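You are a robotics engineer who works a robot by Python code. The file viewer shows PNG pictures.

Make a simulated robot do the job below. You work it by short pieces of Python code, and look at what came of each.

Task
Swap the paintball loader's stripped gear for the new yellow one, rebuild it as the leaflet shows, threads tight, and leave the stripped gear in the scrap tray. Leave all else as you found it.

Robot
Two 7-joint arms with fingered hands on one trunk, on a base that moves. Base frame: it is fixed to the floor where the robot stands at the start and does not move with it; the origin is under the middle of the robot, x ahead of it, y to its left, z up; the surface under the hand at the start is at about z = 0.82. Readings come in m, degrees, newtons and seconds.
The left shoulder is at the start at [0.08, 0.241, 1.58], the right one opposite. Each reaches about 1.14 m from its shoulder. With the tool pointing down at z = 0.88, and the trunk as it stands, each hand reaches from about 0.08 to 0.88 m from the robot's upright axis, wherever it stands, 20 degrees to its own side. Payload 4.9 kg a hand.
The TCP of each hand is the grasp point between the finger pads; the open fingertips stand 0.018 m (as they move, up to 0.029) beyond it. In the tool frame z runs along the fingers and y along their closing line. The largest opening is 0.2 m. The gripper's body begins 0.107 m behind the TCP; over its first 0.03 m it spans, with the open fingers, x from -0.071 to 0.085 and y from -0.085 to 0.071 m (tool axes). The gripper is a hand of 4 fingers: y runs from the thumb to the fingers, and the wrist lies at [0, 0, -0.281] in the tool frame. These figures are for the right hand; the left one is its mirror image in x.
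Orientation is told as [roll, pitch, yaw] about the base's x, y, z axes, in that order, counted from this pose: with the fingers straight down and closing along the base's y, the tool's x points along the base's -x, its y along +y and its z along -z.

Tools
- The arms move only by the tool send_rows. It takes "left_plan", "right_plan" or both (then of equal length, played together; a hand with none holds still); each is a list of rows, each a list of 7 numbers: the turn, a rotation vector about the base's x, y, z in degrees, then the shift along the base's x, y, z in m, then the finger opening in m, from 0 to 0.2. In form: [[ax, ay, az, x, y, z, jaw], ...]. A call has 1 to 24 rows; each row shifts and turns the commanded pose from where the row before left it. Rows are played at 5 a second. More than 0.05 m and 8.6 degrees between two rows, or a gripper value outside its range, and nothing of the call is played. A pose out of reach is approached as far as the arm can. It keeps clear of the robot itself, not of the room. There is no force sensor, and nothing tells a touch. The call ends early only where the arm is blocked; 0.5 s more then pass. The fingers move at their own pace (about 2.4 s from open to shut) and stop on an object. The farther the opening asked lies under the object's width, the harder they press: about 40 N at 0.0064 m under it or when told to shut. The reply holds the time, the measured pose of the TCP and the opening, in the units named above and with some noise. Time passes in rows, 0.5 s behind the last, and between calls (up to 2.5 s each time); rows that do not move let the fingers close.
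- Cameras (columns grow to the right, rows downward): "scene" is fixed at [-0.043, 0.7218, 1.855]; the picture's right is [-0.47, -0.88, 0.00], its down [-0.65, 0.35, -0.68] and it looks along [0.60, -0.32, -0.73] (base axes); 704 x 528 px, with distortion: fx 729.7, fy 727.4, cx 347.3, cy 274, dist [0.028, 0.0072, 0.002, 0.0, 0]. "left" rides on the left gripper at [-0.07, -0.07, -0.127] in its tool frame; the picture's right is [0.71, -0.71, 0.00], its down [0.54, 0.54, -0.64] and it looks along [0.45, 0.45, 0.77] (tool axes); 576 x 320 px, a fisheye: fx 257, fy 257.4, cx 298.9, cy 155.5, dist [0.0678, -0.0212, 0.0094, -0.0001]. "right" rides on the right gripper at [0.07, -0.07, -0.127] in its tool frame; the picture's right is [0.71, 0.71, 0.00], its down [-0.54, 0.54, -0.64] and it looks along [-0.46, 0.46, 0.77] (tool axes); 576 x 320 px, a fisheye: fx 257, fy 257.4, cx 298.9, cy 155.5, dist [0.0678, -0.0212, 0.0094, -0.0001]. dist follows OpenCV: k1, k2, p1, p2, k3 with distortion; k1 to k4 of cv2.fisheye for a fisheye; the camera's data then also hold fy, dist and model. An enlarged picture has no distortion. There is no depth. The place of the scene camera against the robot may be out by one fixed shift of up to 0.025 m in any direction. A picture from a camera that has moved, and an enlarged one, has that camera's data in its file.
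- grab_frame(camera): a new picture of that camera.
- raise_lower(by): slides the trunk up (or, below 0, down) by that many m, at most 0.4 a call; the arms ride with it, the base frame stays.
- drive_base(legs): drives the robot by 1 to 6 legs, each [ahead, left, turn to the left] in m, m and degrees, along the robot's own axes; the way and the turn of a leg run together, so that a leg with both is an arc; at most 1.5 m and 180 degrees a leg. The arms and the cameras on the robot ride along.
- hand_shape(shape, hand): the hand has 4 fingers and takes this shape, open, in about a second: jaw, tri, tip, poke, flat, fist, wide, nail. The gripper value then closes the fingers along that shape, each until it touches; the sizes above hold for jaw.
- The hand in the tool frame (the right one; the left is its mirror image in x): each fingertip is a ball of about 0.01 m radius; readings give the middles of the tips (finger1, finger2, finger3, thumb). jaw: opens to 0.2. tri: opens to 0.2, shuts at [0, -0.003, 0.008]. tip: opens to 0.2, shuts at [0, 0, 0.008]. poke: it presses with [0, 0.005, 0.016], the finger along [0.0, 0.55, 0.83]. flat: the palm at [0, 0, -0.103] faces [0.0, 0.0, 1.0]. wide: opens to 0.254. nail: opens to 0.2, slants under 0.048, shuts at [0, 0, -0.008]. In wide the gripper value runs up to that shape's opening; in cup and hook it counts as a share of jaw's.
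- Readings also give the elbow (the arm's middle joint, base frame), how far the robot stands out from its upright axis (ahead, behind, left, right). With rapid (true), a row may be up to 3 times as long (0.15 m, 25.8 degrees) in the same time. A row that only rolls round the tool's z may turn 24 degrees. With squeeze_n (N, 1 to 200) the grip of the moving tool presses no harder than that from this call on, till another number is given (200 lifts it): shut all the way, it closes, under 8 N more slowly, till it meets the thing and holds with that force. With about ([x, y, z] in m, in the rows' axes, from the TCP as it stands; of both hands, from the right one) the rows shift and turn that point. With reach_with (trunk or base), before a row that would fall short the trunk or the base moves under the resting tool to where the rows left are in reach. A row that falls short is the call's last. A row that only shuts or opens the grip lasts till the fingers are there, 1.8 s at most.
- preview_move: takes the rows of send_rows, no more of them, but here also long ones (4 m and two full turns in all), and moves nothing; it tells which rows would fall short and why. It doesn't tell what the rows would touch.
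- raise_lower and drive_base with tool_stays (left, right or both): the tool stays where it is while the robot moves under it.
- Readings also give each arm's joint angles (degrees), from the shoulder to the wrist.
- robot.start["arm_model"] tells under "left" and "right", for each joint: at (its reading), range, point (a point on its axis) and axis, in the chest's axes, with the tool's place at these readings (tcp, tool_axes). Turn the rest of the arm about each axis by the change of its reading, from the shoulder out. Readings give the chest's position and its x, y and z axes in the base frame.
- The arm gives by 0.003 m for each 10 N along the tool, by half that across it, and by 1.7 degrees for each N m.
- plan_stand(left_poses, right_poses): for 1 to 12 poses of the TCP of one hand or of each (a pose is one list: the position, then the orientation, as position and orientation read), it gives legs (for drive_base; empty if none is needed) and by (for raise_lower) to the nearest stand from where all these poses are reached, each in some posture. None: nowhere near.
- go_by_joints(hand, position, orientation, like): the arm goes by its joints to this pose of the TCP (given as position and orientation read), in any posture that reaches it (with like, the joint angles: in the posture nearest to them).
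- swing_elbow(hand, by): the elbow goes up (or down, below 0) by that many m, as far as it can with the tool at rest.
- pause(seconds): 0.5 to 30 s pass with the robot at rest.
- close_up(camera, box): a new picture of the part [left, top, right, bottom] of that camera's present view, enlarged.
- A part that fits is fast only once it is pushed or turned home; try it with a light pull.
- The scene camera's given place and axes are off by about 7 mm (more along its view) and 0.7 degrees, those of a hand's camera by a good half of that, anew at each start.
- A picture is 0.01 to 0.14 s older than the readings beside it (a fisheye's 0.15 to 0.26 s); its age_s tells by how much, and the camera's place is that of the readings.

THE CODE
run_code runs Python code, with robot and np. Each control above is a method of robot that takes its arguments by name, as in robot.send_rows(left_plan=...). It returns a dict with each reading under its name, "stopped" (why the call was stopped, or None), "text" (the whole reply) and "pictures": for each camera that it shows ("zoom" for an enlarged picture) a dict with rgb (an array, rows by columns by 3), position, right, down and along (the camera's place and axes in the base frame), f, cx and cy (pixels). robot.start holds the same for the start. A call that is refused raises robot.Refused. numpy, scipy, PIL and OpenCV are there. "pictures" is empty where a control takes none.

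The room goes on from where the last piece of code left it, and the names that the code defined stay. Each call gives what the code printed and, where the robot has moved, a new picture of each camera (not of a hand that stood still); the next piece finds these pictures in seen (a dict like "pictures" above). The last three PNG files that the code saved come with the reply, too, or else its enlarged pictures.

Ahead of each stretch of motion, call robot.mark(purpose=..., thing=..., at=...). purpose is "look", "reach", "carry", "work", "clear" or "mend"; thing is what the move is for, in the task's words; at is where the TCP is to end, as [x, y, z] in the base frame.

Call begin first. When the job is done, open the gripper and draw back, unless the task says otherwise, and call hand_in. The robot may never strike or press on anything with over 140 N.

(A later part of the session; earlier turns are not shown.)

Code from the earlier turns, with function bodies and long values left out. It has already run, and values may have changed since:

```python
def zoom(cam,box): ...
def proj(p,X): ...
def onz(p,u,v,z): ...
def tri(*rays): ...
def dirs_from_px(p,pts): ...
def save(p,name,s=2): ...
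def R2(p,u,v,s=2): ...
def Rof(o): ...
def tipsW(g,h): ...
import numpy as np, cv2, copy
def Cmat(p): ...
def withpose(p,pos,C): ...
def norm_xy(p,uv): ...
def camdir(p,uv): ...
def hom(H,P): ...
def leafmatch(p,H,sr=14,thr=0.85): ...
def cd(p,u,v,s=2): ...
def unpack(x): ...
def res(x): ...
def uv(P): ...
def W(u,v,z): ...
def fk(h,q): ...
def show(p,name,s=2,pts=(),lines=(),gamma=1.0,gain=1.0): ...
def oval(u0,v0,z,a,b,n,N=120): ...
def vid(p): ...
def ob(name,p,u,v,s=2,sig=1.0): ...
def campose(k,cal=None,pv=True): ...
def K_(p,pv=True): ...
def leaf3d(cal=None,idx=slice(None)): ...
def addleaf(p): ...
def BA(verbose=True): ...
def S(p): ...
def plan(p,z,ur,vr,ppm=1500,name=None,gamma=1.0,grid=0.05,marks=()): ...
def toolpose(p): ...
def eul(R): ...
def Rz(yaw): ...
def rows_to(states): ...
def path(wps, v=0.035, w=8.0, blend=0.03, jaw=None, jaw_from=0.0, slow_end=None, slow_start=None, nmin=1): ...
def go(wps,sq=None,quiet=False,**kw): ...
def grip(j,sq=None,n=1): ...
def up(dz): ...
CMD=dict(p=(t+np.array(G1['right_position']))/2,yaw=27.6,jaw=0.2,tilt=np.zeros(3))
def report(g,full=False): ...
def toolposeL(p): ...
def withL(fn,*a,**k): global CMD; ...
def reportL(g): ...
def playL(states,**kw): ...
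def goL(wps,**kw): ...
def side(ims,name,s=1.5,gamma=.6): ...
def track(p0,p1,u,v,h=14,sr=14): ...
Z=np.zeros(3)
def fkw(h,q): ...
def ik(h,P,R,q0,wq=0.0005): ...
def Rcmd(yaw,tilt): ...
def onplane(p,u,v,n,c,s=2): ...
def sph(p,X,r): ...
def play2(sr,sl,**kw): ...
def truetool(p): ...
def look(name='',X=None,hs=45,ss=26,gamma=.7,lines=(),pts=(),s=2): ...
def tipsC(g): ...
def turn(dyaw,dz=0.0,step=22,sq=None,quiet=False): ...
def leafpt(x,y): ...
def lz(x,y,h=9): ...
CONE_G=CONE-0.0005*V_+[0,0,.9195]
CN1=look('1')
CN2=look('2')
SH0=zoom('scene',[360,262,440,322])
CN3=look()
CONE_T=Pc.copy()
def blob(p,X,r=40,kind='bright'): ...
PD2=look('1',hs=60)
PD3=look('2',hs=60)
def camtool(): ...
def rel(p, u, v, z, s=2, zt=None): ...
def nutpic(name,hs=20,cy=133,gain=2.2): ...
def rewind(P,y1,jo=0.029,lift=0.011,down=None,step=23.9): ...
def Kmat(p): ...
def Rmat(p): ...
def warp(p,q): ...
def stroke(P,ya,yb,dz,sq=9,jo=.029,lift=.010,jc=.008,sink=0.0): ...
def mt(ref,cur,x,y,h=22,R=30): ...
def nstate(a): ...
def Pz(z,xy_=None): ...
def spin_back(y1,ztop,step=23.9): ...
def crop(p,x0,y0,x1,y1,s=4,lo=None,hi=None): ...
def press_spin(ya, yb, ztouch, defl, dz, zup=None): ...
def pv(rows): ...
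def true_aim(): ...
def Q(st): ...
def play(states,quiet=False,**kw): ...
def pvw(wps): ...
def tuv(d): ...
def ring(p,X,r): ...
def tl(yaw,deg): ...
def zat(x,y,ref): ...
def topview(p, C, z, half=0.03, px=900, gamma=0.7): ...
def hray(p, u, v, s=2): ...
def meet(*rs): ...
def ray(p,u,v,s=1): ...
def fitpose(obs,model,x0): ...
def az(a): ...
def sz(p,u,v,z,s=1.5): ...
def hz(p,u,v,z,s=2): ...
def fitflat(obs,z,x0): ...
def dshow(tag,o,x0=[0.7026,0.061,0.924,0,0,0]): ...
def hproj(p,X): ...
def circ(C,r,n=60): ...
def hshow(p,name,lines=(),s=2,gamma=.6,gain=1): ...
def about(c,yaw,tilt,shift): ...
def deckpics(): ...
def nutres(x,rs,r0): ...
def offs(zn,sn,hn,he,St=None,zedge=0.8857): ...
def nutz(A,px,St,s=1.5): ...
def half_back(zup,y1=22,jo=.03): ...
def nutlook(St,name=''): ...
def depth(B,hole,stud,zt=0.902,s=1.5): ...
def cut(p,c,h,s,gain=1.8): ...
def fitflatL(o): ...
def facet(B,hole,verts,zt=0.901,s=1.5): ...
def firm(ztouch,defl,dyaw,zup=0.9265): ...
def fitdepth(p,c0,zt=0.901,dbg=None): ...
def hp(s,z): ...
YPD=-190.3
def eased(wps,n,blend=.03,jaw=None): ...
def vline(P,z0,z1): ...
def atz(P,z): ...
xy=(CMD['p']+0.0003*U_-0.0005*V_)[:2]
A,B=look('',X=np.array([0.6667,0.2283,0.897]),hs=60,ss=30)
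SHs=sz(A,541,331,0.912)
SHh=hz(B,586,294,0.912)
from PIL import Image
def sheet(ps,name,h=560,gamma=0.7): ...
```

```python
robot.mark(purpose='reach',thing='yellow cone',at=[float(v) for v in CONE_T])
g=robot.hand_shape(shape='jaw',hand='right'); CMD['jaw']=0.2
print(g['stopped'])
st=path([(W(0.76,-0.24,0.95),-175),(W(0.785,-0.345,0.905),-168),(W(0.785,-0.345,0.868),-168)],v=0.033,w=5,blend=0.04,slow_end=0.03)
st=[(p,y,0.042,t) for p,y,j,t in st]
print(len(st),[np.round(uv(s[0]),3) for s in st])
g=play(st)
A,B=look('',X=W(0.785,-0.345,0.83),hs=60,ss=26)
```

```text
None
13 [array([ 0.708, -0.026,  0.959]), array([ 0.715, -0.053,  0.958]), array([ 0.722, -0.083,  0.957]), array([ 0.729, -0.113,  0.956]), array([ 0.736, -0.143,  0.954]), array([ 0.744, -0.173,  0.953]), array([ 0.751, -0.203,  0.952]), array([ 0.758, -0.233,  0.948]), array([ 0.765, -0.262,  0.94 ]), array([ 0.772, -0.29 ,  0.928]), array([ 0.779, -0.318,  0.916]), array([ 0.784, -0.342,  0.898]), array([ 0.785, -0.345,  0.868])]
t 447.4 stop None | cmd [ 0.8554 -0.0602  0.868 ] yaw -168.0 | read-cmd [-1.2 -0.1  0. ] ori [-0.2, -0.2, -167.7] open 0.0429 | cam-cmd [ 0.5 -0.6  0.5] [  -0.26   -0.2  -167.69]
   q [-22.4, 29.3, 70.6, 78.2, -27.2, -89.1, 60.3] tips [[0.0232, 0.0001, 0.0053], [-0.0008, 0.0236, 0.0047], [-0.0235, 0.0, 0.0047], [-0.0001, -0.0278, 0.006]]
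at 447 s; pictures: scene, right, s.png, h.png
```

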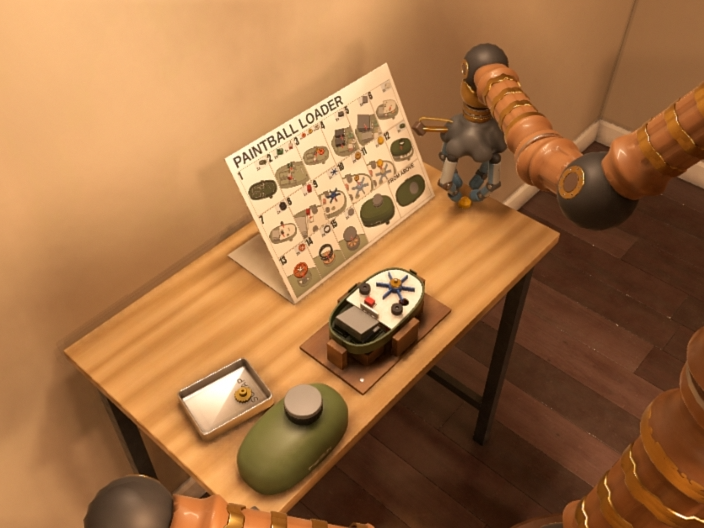

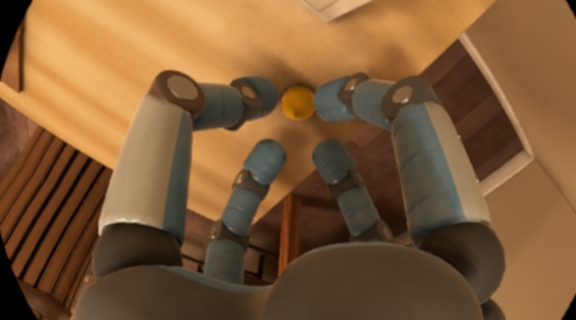

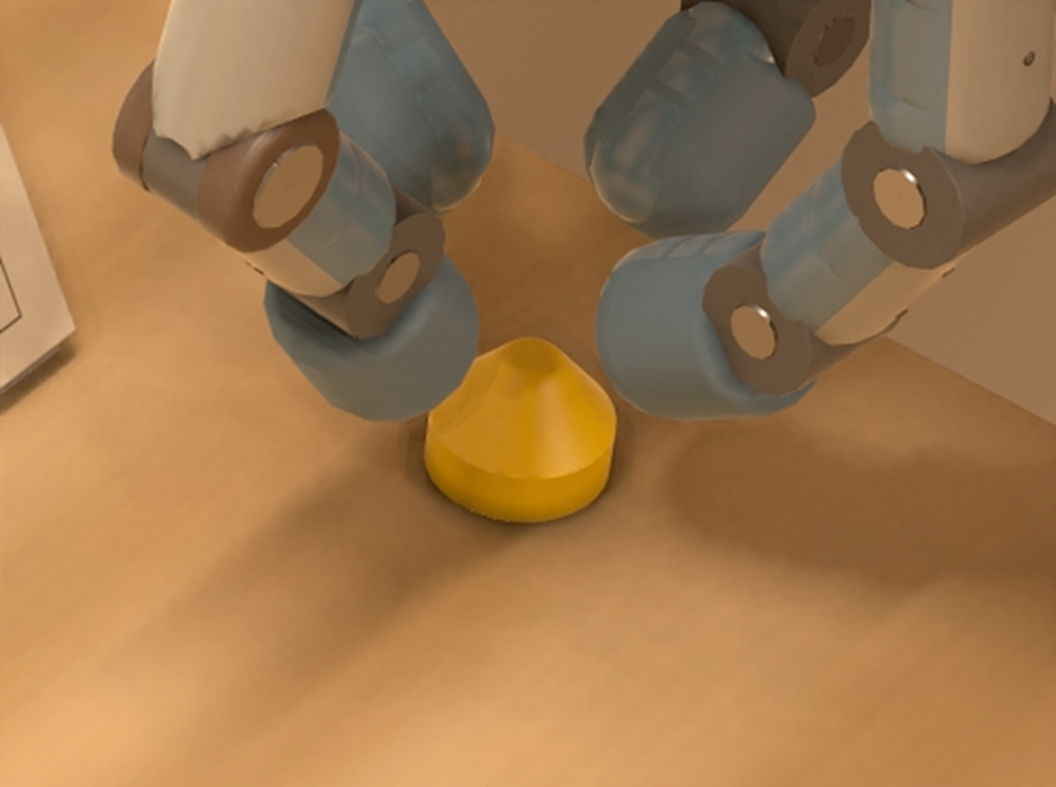

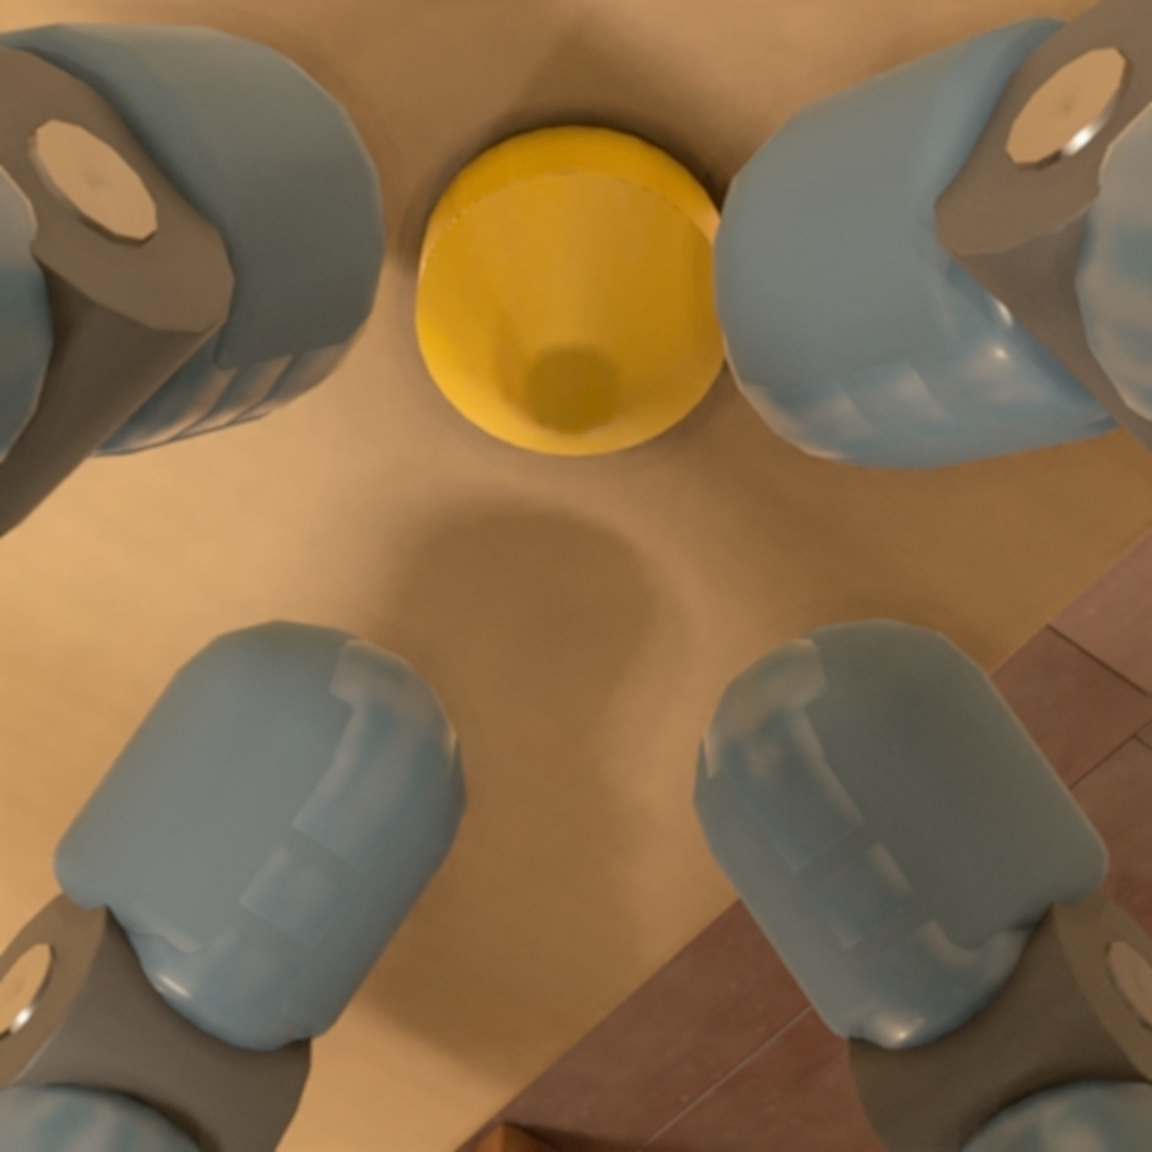

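```python
print('tip',meet(ray(S(A),531,356,1.5),hray(B,572,388,2)))
print('band top',meet(ray(S(A),522,421,1.5),hray(B,574,311,2)))
print(uv(sz(A,522,421,0.8273)),uv(hz(B,574,311,0.8273)), tuv(rel(B,574,311,0.8273)))
print(uv(sz(A,531,356,0.8375)),uv(hz(B,572,388,0.8375)))
g=robot.grab_frame(camera='right'); report(g)
```

```text
tip (array([ 0.8555, -0.0582,  0.8382]), np.float64(0.14261045526893557))
band top (array([ 0.8555, -0.0583,  0.8261]), np.float64(0.17734076680913197))
[ 0.7851 -0.3423  0.8273] [ 0.7864 -0.3427  0.8273] [1.3935 2.2881]
[ 0.7862 -0.344   0.8375] [ 0.7856 -0.3432  0.8375]
Traceback (most recent call last):
  File "code260", line 5, in <module>
    g=robot.grab_frame(camera='right'); report(g)
                                        ~~~~~~^^^
  File "code19", line 3, in report
    print('t %.1f stop %s | cmd %s yaw %.1f | read-cmd %s ori %s open %.4f | cam-cmd %s %s'%(g['time_s'],g['stopped'],CMD['p'],CMD['yaw'],np.round((np.array(g['right_position'])-CMD['p'])*1000,1),g['right_orientation'],g['right_opening'],np.round((t-CMD['p'])*1000,1),np.round(eul(R),2)))
                                                                                             ~^^^^^^^^^^
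KeyError: 'time_s'
at 447 s; pictures: none, as the robot has not moved
```

```python
xy=np.array([0.8554,-0.0584])
g=play([(Pz(z),-168,j,Z) for z,j in ((0.856,0.042),(0.846,0.042),(0.8405,0.042),(0.8385,0.042))],quiet=True)
g=play([(Pz(0.8385),-168,0.012,Z)],squeeze_n=10)
A,B=look('',X=W(0.785,-0.345,0.83),hs=45,ss=26)
```

```text
t 449.4 stop None | cmd [ 0.8554 -0.0584  0.8385] yaw -168.0 | read-cmd [-0.4 -0.3  3.1] ori [0.0, -0.1, -167.8] open 0.0148 | cam-cmd [ 0.9 -1.8  3.1] [   0.02    0.02 -167.68]
   q [-21.7, 29.4, 71.5, 74.1, -27.7, -84.7, 60.8] tips [[0.0215, 0.0005, 0.0092], [-0.0002, 0.0216, 0.0098], [-0.0203, 0.0001, 0.0102], [0.0004, -0.0202, 0.0095]]
at 449 s; pictures: scene, right, s.png, h.png
```

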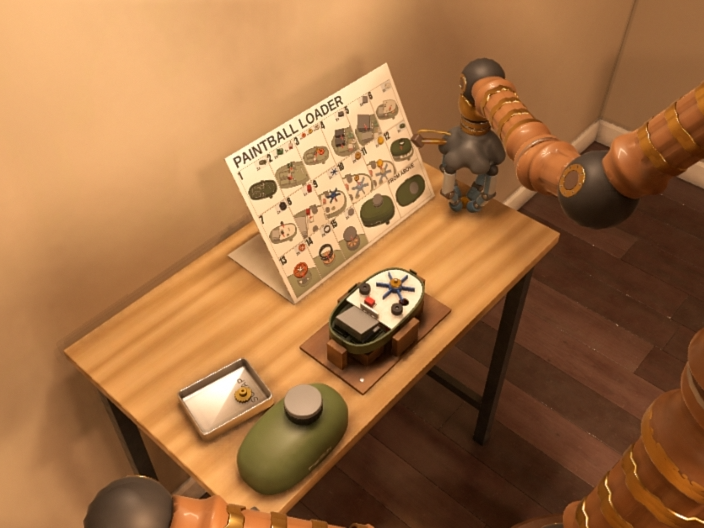

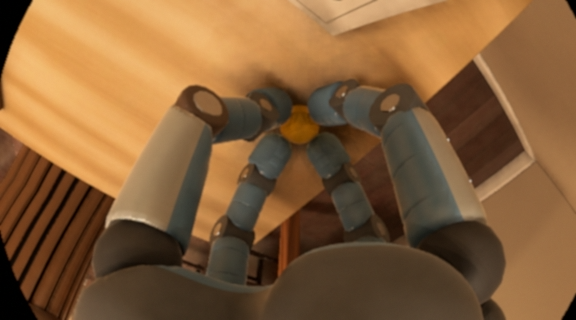

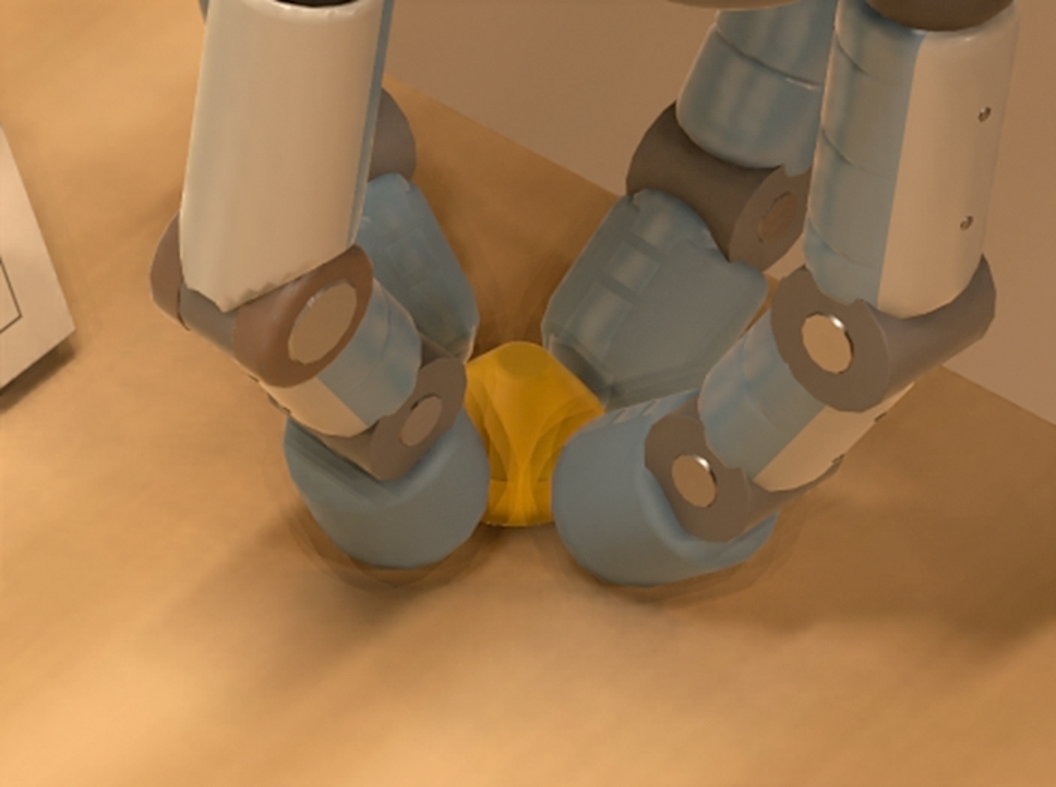

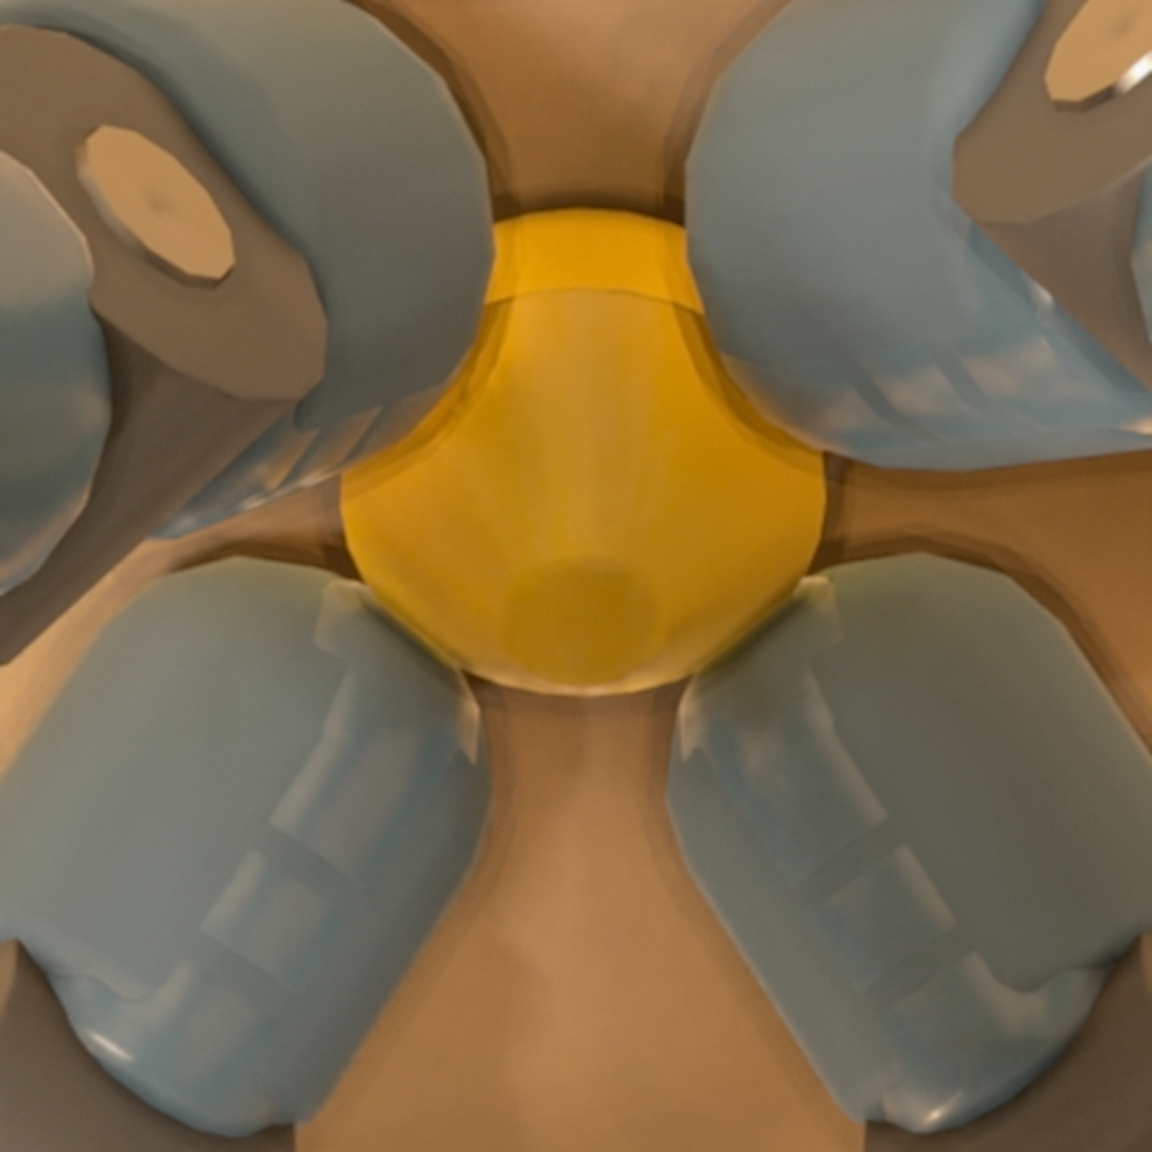

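```python
robot.mark(purpose='carry',thing='yellow cone',at=[0.6663,0.2285,0.926])
g=play([(Pz(z),-168,0.012,Z) for z in (0.841,0.845,0.851,0.859)])
A,B=look('',X=W(0.785,-0.345,0.84),hs=45,ss=26)
```

```text
t 450.5 stop None | cmd [ 0.8554 -0.0584  0.859 ] yaw -168.0 | read-cmd [-0.3  0.   0.8] ori [-0.1, 0.0, -167.8] open 0.0191 | cam-cmd [-0.6 -0.4  0.5] [   0.      0.07 -167.73]
   q [-22.7, 29.4, 71.4, 77.0, -27.6, -87.3, 60.5] tips [[0.0195, 0.0001, 0.008], [-0.0005, 0.0195, 0.009], [-0.0191, -0.0002, 0.008], [0.0005, -0.0192, 0.0078]]
at 451 s; pictures: scene, right, s.png, h.png
```

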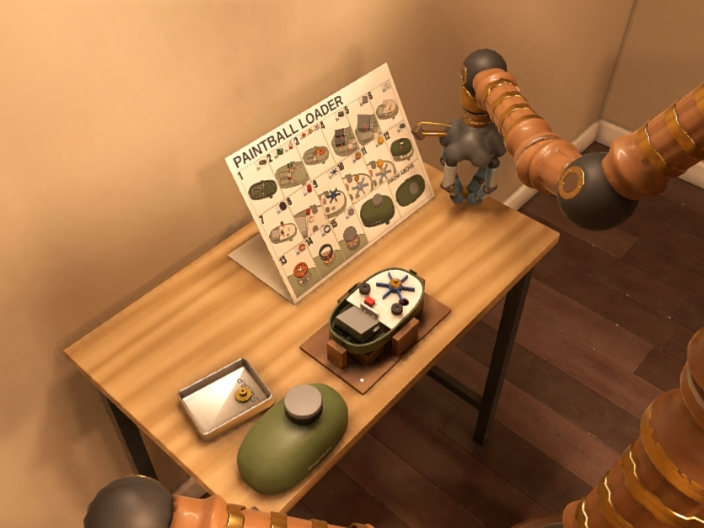

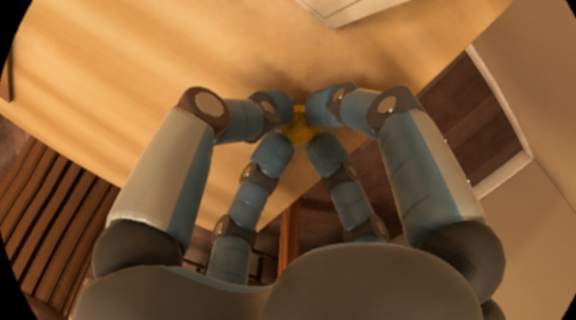

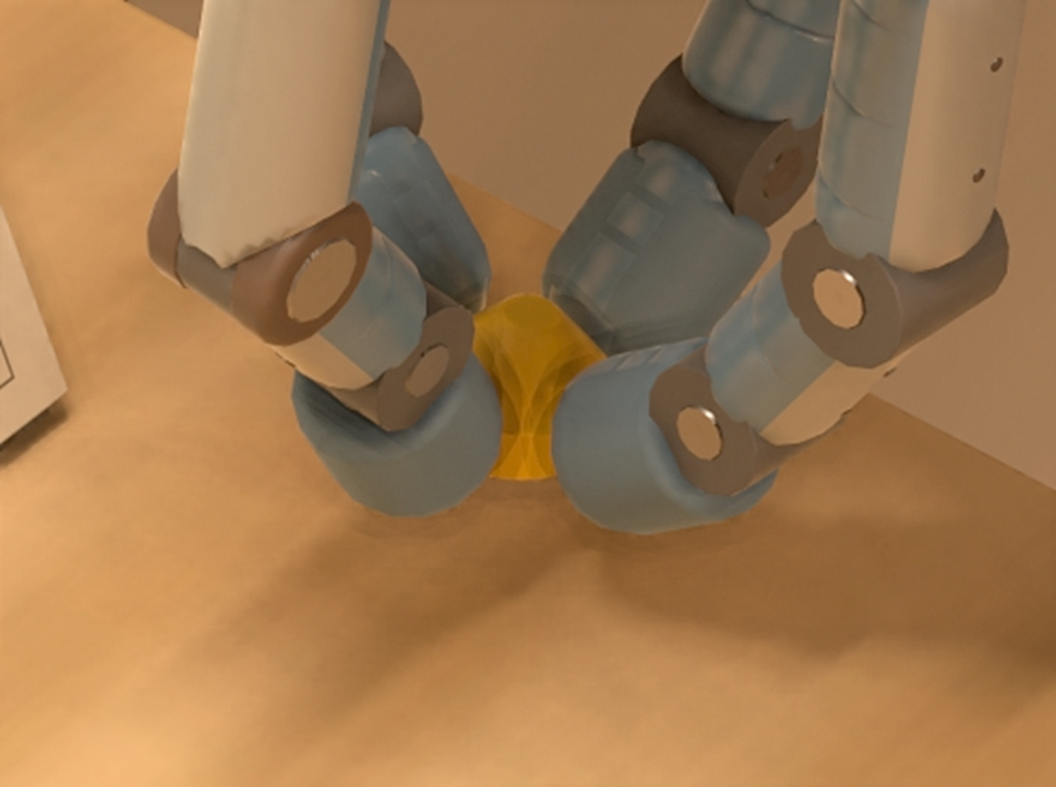

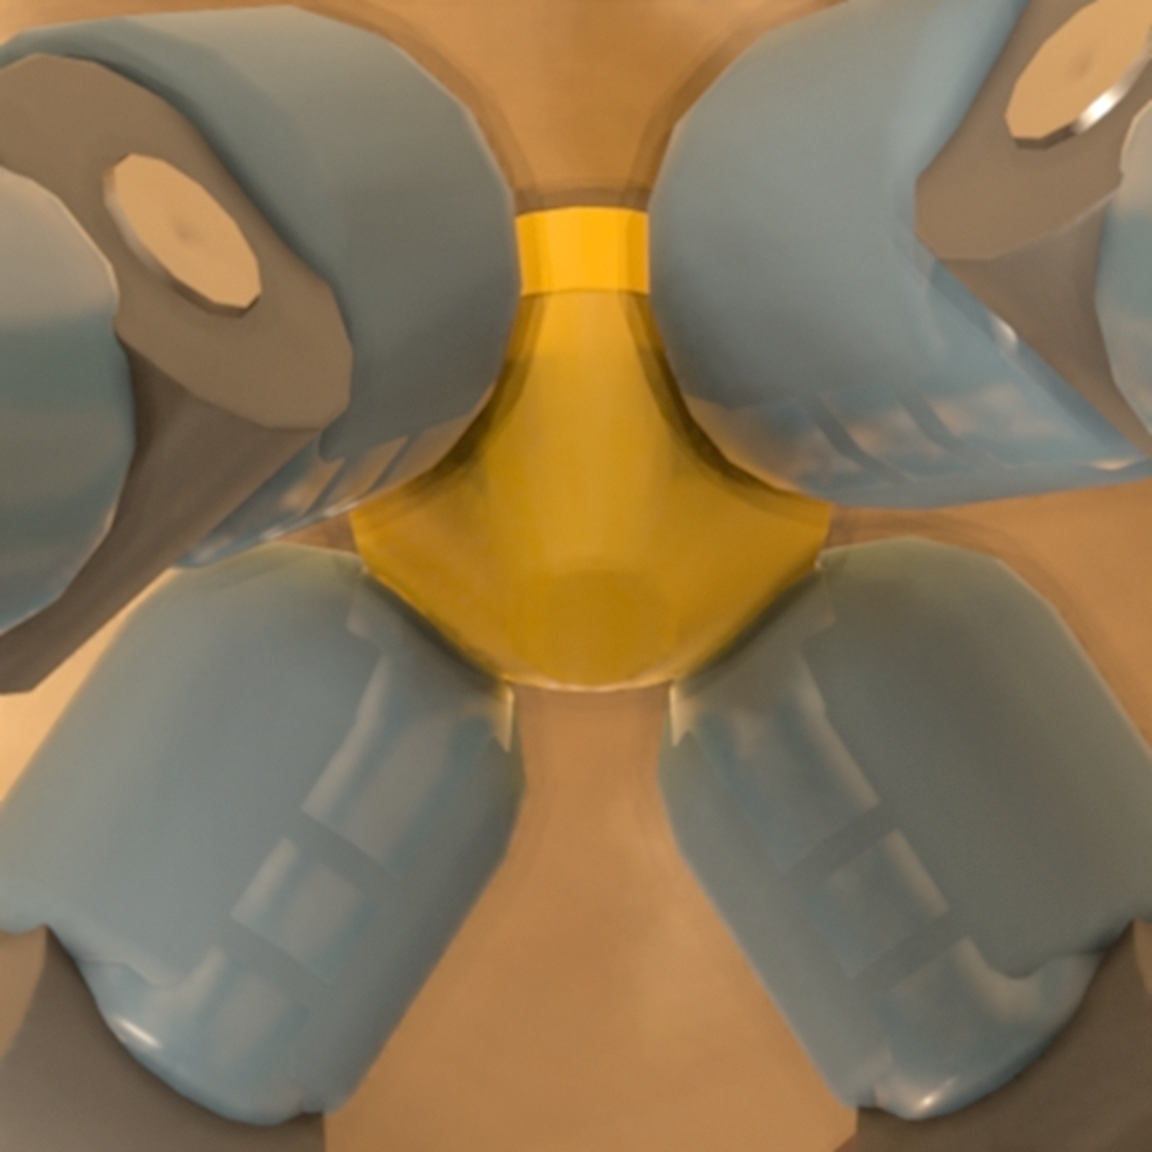

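```python
B0=B
g=robot.pause(seconds=1.0); report(g)
A,B=look('',X=W(0.785,-0.345,0.84),hs=45,ss=26)
def prof(p): 
    a=p['rgb'].astype(float); return (a[:,285:305,0]-a[:,285:305,2]).mean(1), a[:,285:305,1].mean(1)
for p in (B0,B):
    y,gch=prof(p); d=np.gradient(y); dg=np.gradient(gch)
    def pk(d,a,b,sg):
        w=np.clip(sg*d[a:b],0,None)**2; return (w*np.arange(a,b)).sum()/w.sum()
    print(pk(d,98,110,1),pk(dg,140,152,-1),pk(d,338,352,-1))
```

```text
t 451.5 stop None | cmd [ 0.8554 -0.0584  0.859 ] yaw -168.0 | read-cmd [ 0.2 -1.4  0.1] ori [-0.1, -0.1, -167.8] open 0.0191 | cam-cmd [ 1.2 -0.6  1.7] [   0.07    0.04 -167.64]
   q [-22.6, 29.4, 71.4, 76.9, -27.6, -87.3, 60.5] tips [[0.0188, 0.0001, 0.007], [-0.0005, 0.0195, 0.009], [-0.0191, -0.0002, 0.008], [0.0005, -0.0192, 0.0078]]
103.24026520017782 143.37120849185104 344.589432846653
104.03980573517178 144.28197349147942 344.70589937908585
at 452 s; pictures: scene, s.png, h.png
```

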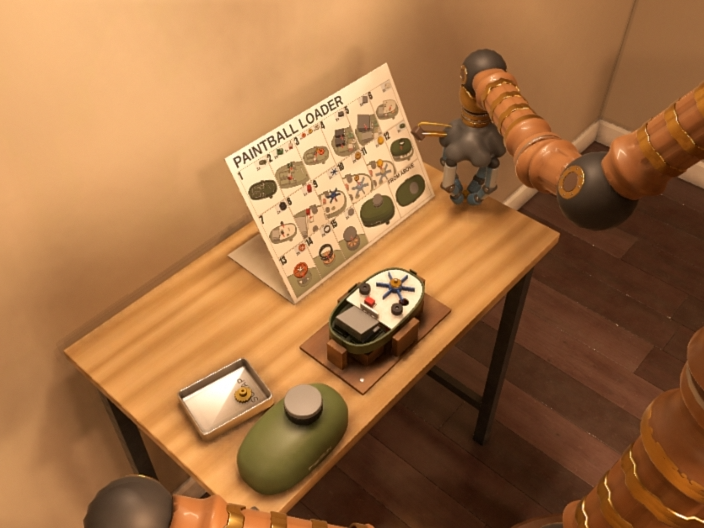

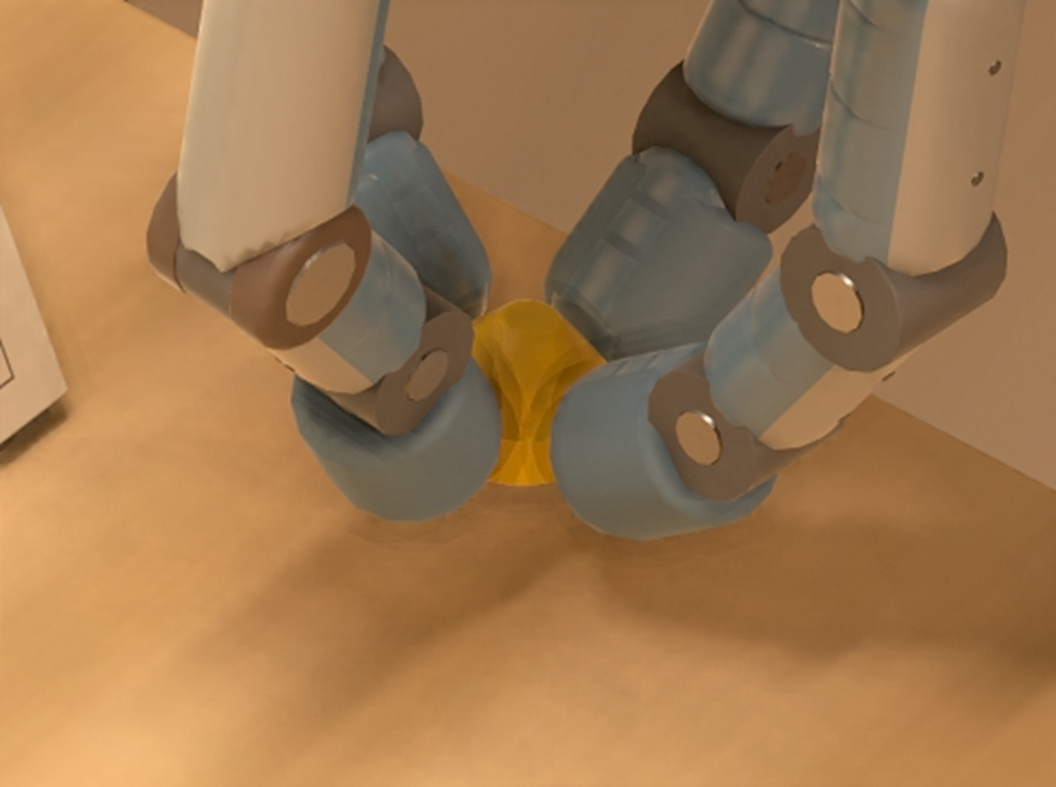

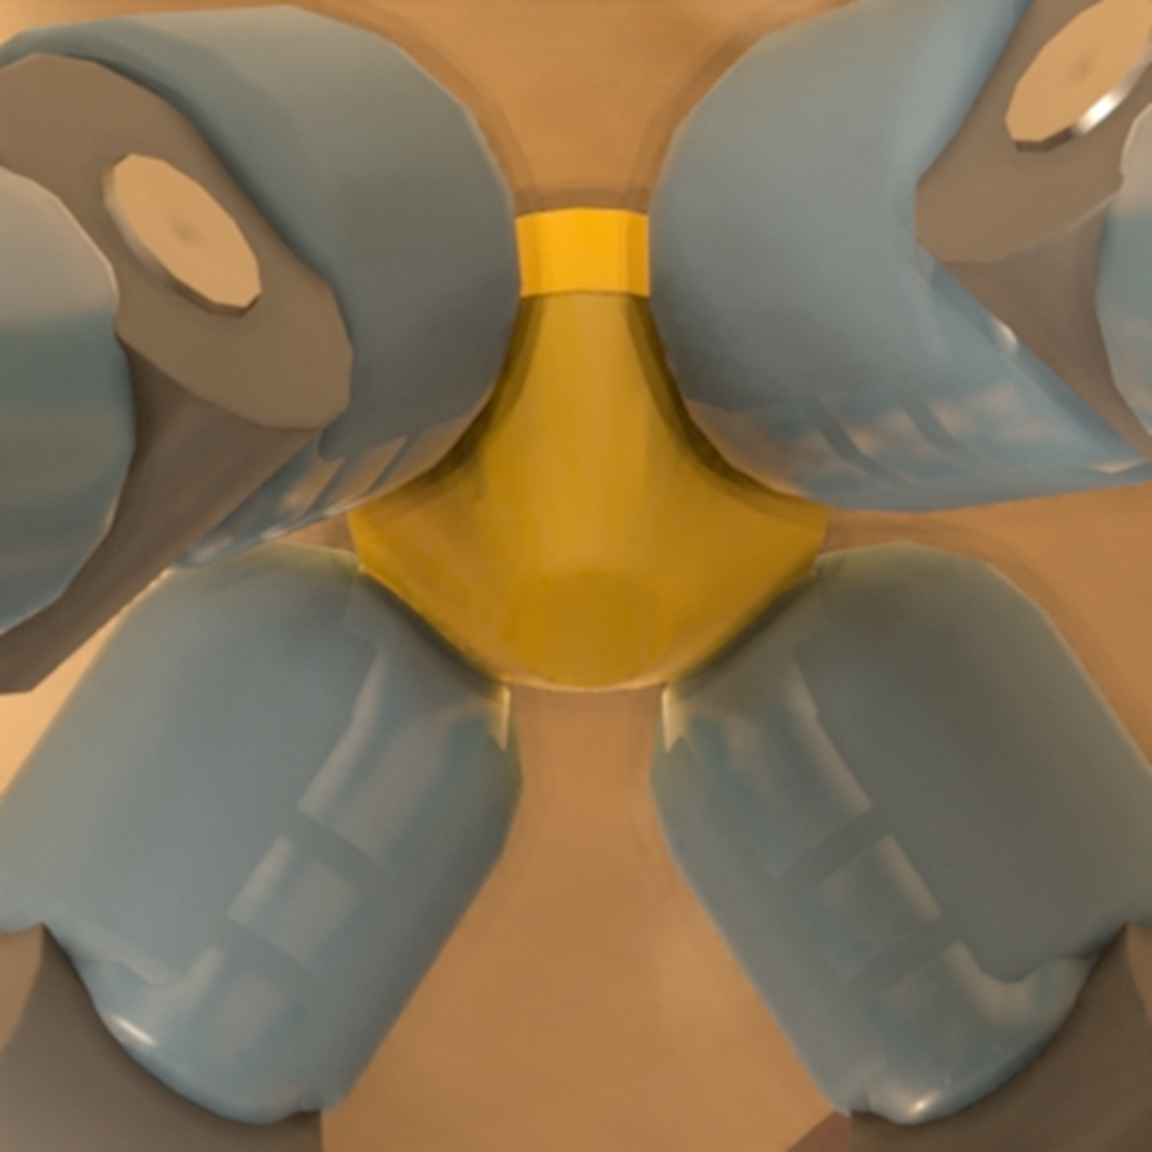

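```python
B1=B
g=robot.pause(seconds=2.0); report(g)
A,B=look('',X=W(0.785,-0.345,0.84),hs=45,ss=26)
for p in (B1,B):
    y,gch=prof(p); d=np.gradient(y); dg=np.gradient(gch)
    print(pk(d,98,110,1),pk(dg,140,152,-1),pk(d,338,352,-1))
d=np.abs(B['rgb'].astype(float)-B1['rgb'].astype(float)).mean(2)
Image.fromarray(np.clip(d*8,0,255).astype(np.uint8)).save('d.png')
```

```text
t 453.5 stop None | cmd [ 0.8554 -0.0584  0.859 ] yaw -168.0 | read-cmd [ 0.2 -1.4  0.1] ori [-0.1, -0.1, -167.8] open 0.0189 | cam-cmd [ 1.2 -0.6  1.7] [   0.08    0.04 -167.64]
   q [-22.6, 29.4, 71.4, 76.9, -27.6, -87.3, 60.5] tips [[0.0188, 0.0001, 0.007], [0.0002, 0.0196, 0.0084], [-0.0191, -0.0002, 0.008], [0.0005, -0.0192, 0.0078]]
104.03980573517178 144.28197349147942 344.70589937908585
102.73042702181154 142.4447652104693 344.0109367452782
at 454 s; pictures: scene, s.png, h.png, d.png
```

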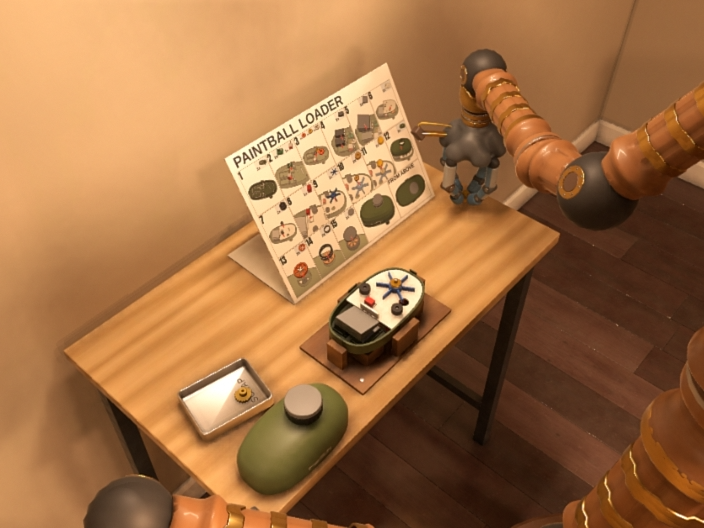

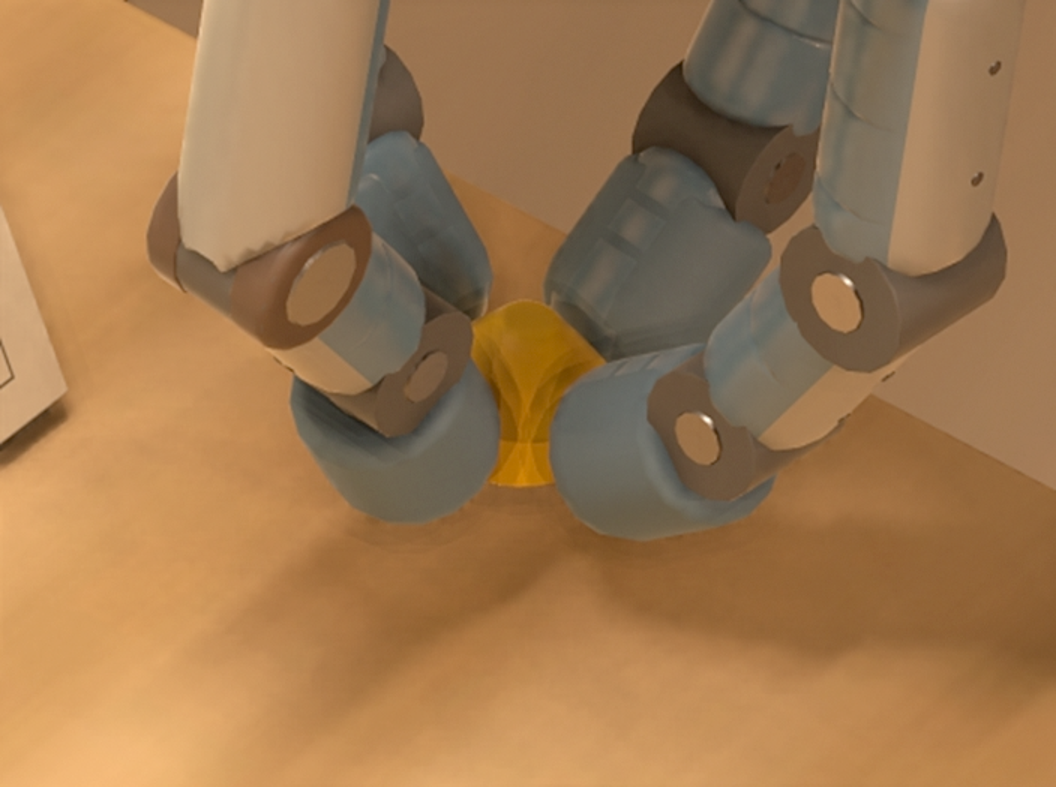

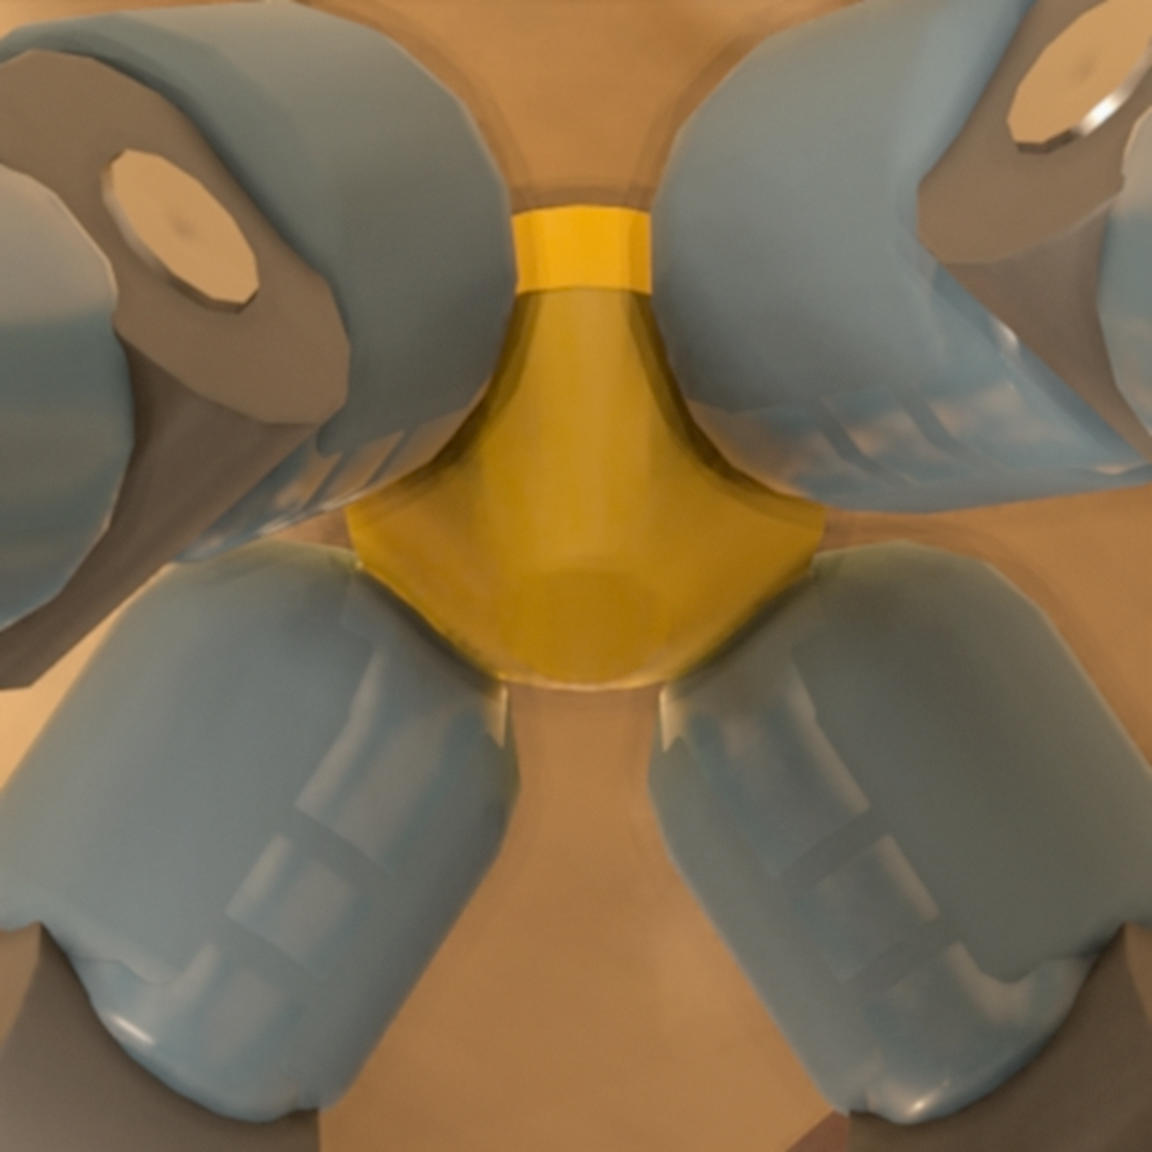

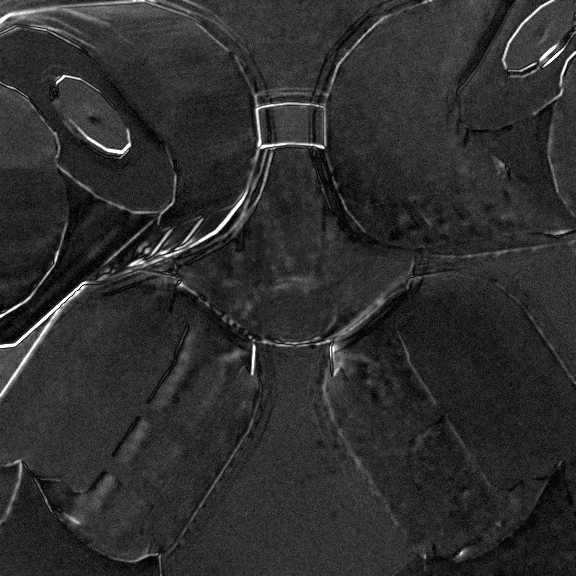

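```python
t,r=meet(ray(S(A),527,320,1.5),hray(B,586,628,2)); print(t,r,(t-CMD['p'])*1000)
off=(t-CMD['p'])
SH=np.array([0.6663,0.2285,0.912])
tgt=np.array([SH[0]-off[0],SH[1]-off[1],0.941])
st=eased([(W(0.775,-0.30,0.915),-168),(W(0.74,-0.16,0.955),-168),(np.array([tgt[0],tgt[1],0.958]),-168),(tgt,-168)],17,blend=0.035)
print(len(st),[np.round(uv(s[0]),3) for s in st]); print(st[-1])
```

```text
[ 0.8556 -0.0572  0.8568] 0.8017360429740628 [ 0.2217  1.2312 -2.1776]
17 [array([ 0.785, -0.341,  0.863]), array([ 0.784, -0.336,  0.868]), array([ 0.782, -0.329,  0.877]), array([ 0.779, -0.318,  0.891]), array([ 0.775, -0.301,  0.908]), array([ 0.769, -0.275,  0.922]), array([ 0.76 , -0.241,  0.932]), array([ 0.751, -0.204,  0.943]), array([ 0.742, -0.166,  0.952]), array([ 0.732, -0.127,  0.956]), array([ 0.724, -0.092,  0.956]), array([ 0.716, -0.062,  0.957]), array([ 0.711, -0.039,  0.957]), array([ 0.706, -0.022,  0.956]), array([ 0.704, -0.011,  0.952]), array([ 0.704, -0.011,  0.945]), array([ 0.704, -0.011,  0.941])]
(array([0.6661, 0.2273, 0.941 ]), np.float64(-168.0), 0.012, array([0., 0., 0.]))
at 454 s; pictures: none, as the robot has not moved
```

```python
tgt=np.array([0.6662,0.2280,0.941])
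st=eased([(W(0.775,-0.30,0.915),-168),(W(0.74,-0.16,0.955),-168),(np.array([tgt[0],tgt[1],0.958]),-168),(tgt,-168)],17,blend=0.035)
g=play(st)
A,B=look('',X=np.array([0.6663,0.2285,0.918]),hs=50,ss=26)
```

```text
t 457.3 stop None | cmd [0.6662 0.228  0.941 ] yaw -168.0 | read-cmd [1.4 0.4 1.1] ori [-0.1, -0.2, -167.8] open 0.0190 | cam-cmd [0.4 0.4 1.6] [   0.07   -0.06 -167.68]
   q [-74.9, 26.5, 82.5, 98.4, -26.7, -100.8, 93.2] tips [[0.0196, -0.0004, 0.0078], [-0.0013, 0.0199, 0.0083], [-0.0197, -0.0003, 0.0077], [0.0002, -0.0195, 0.0089]]
at 457 s; pictures: scene, right, s.png, h.png
```

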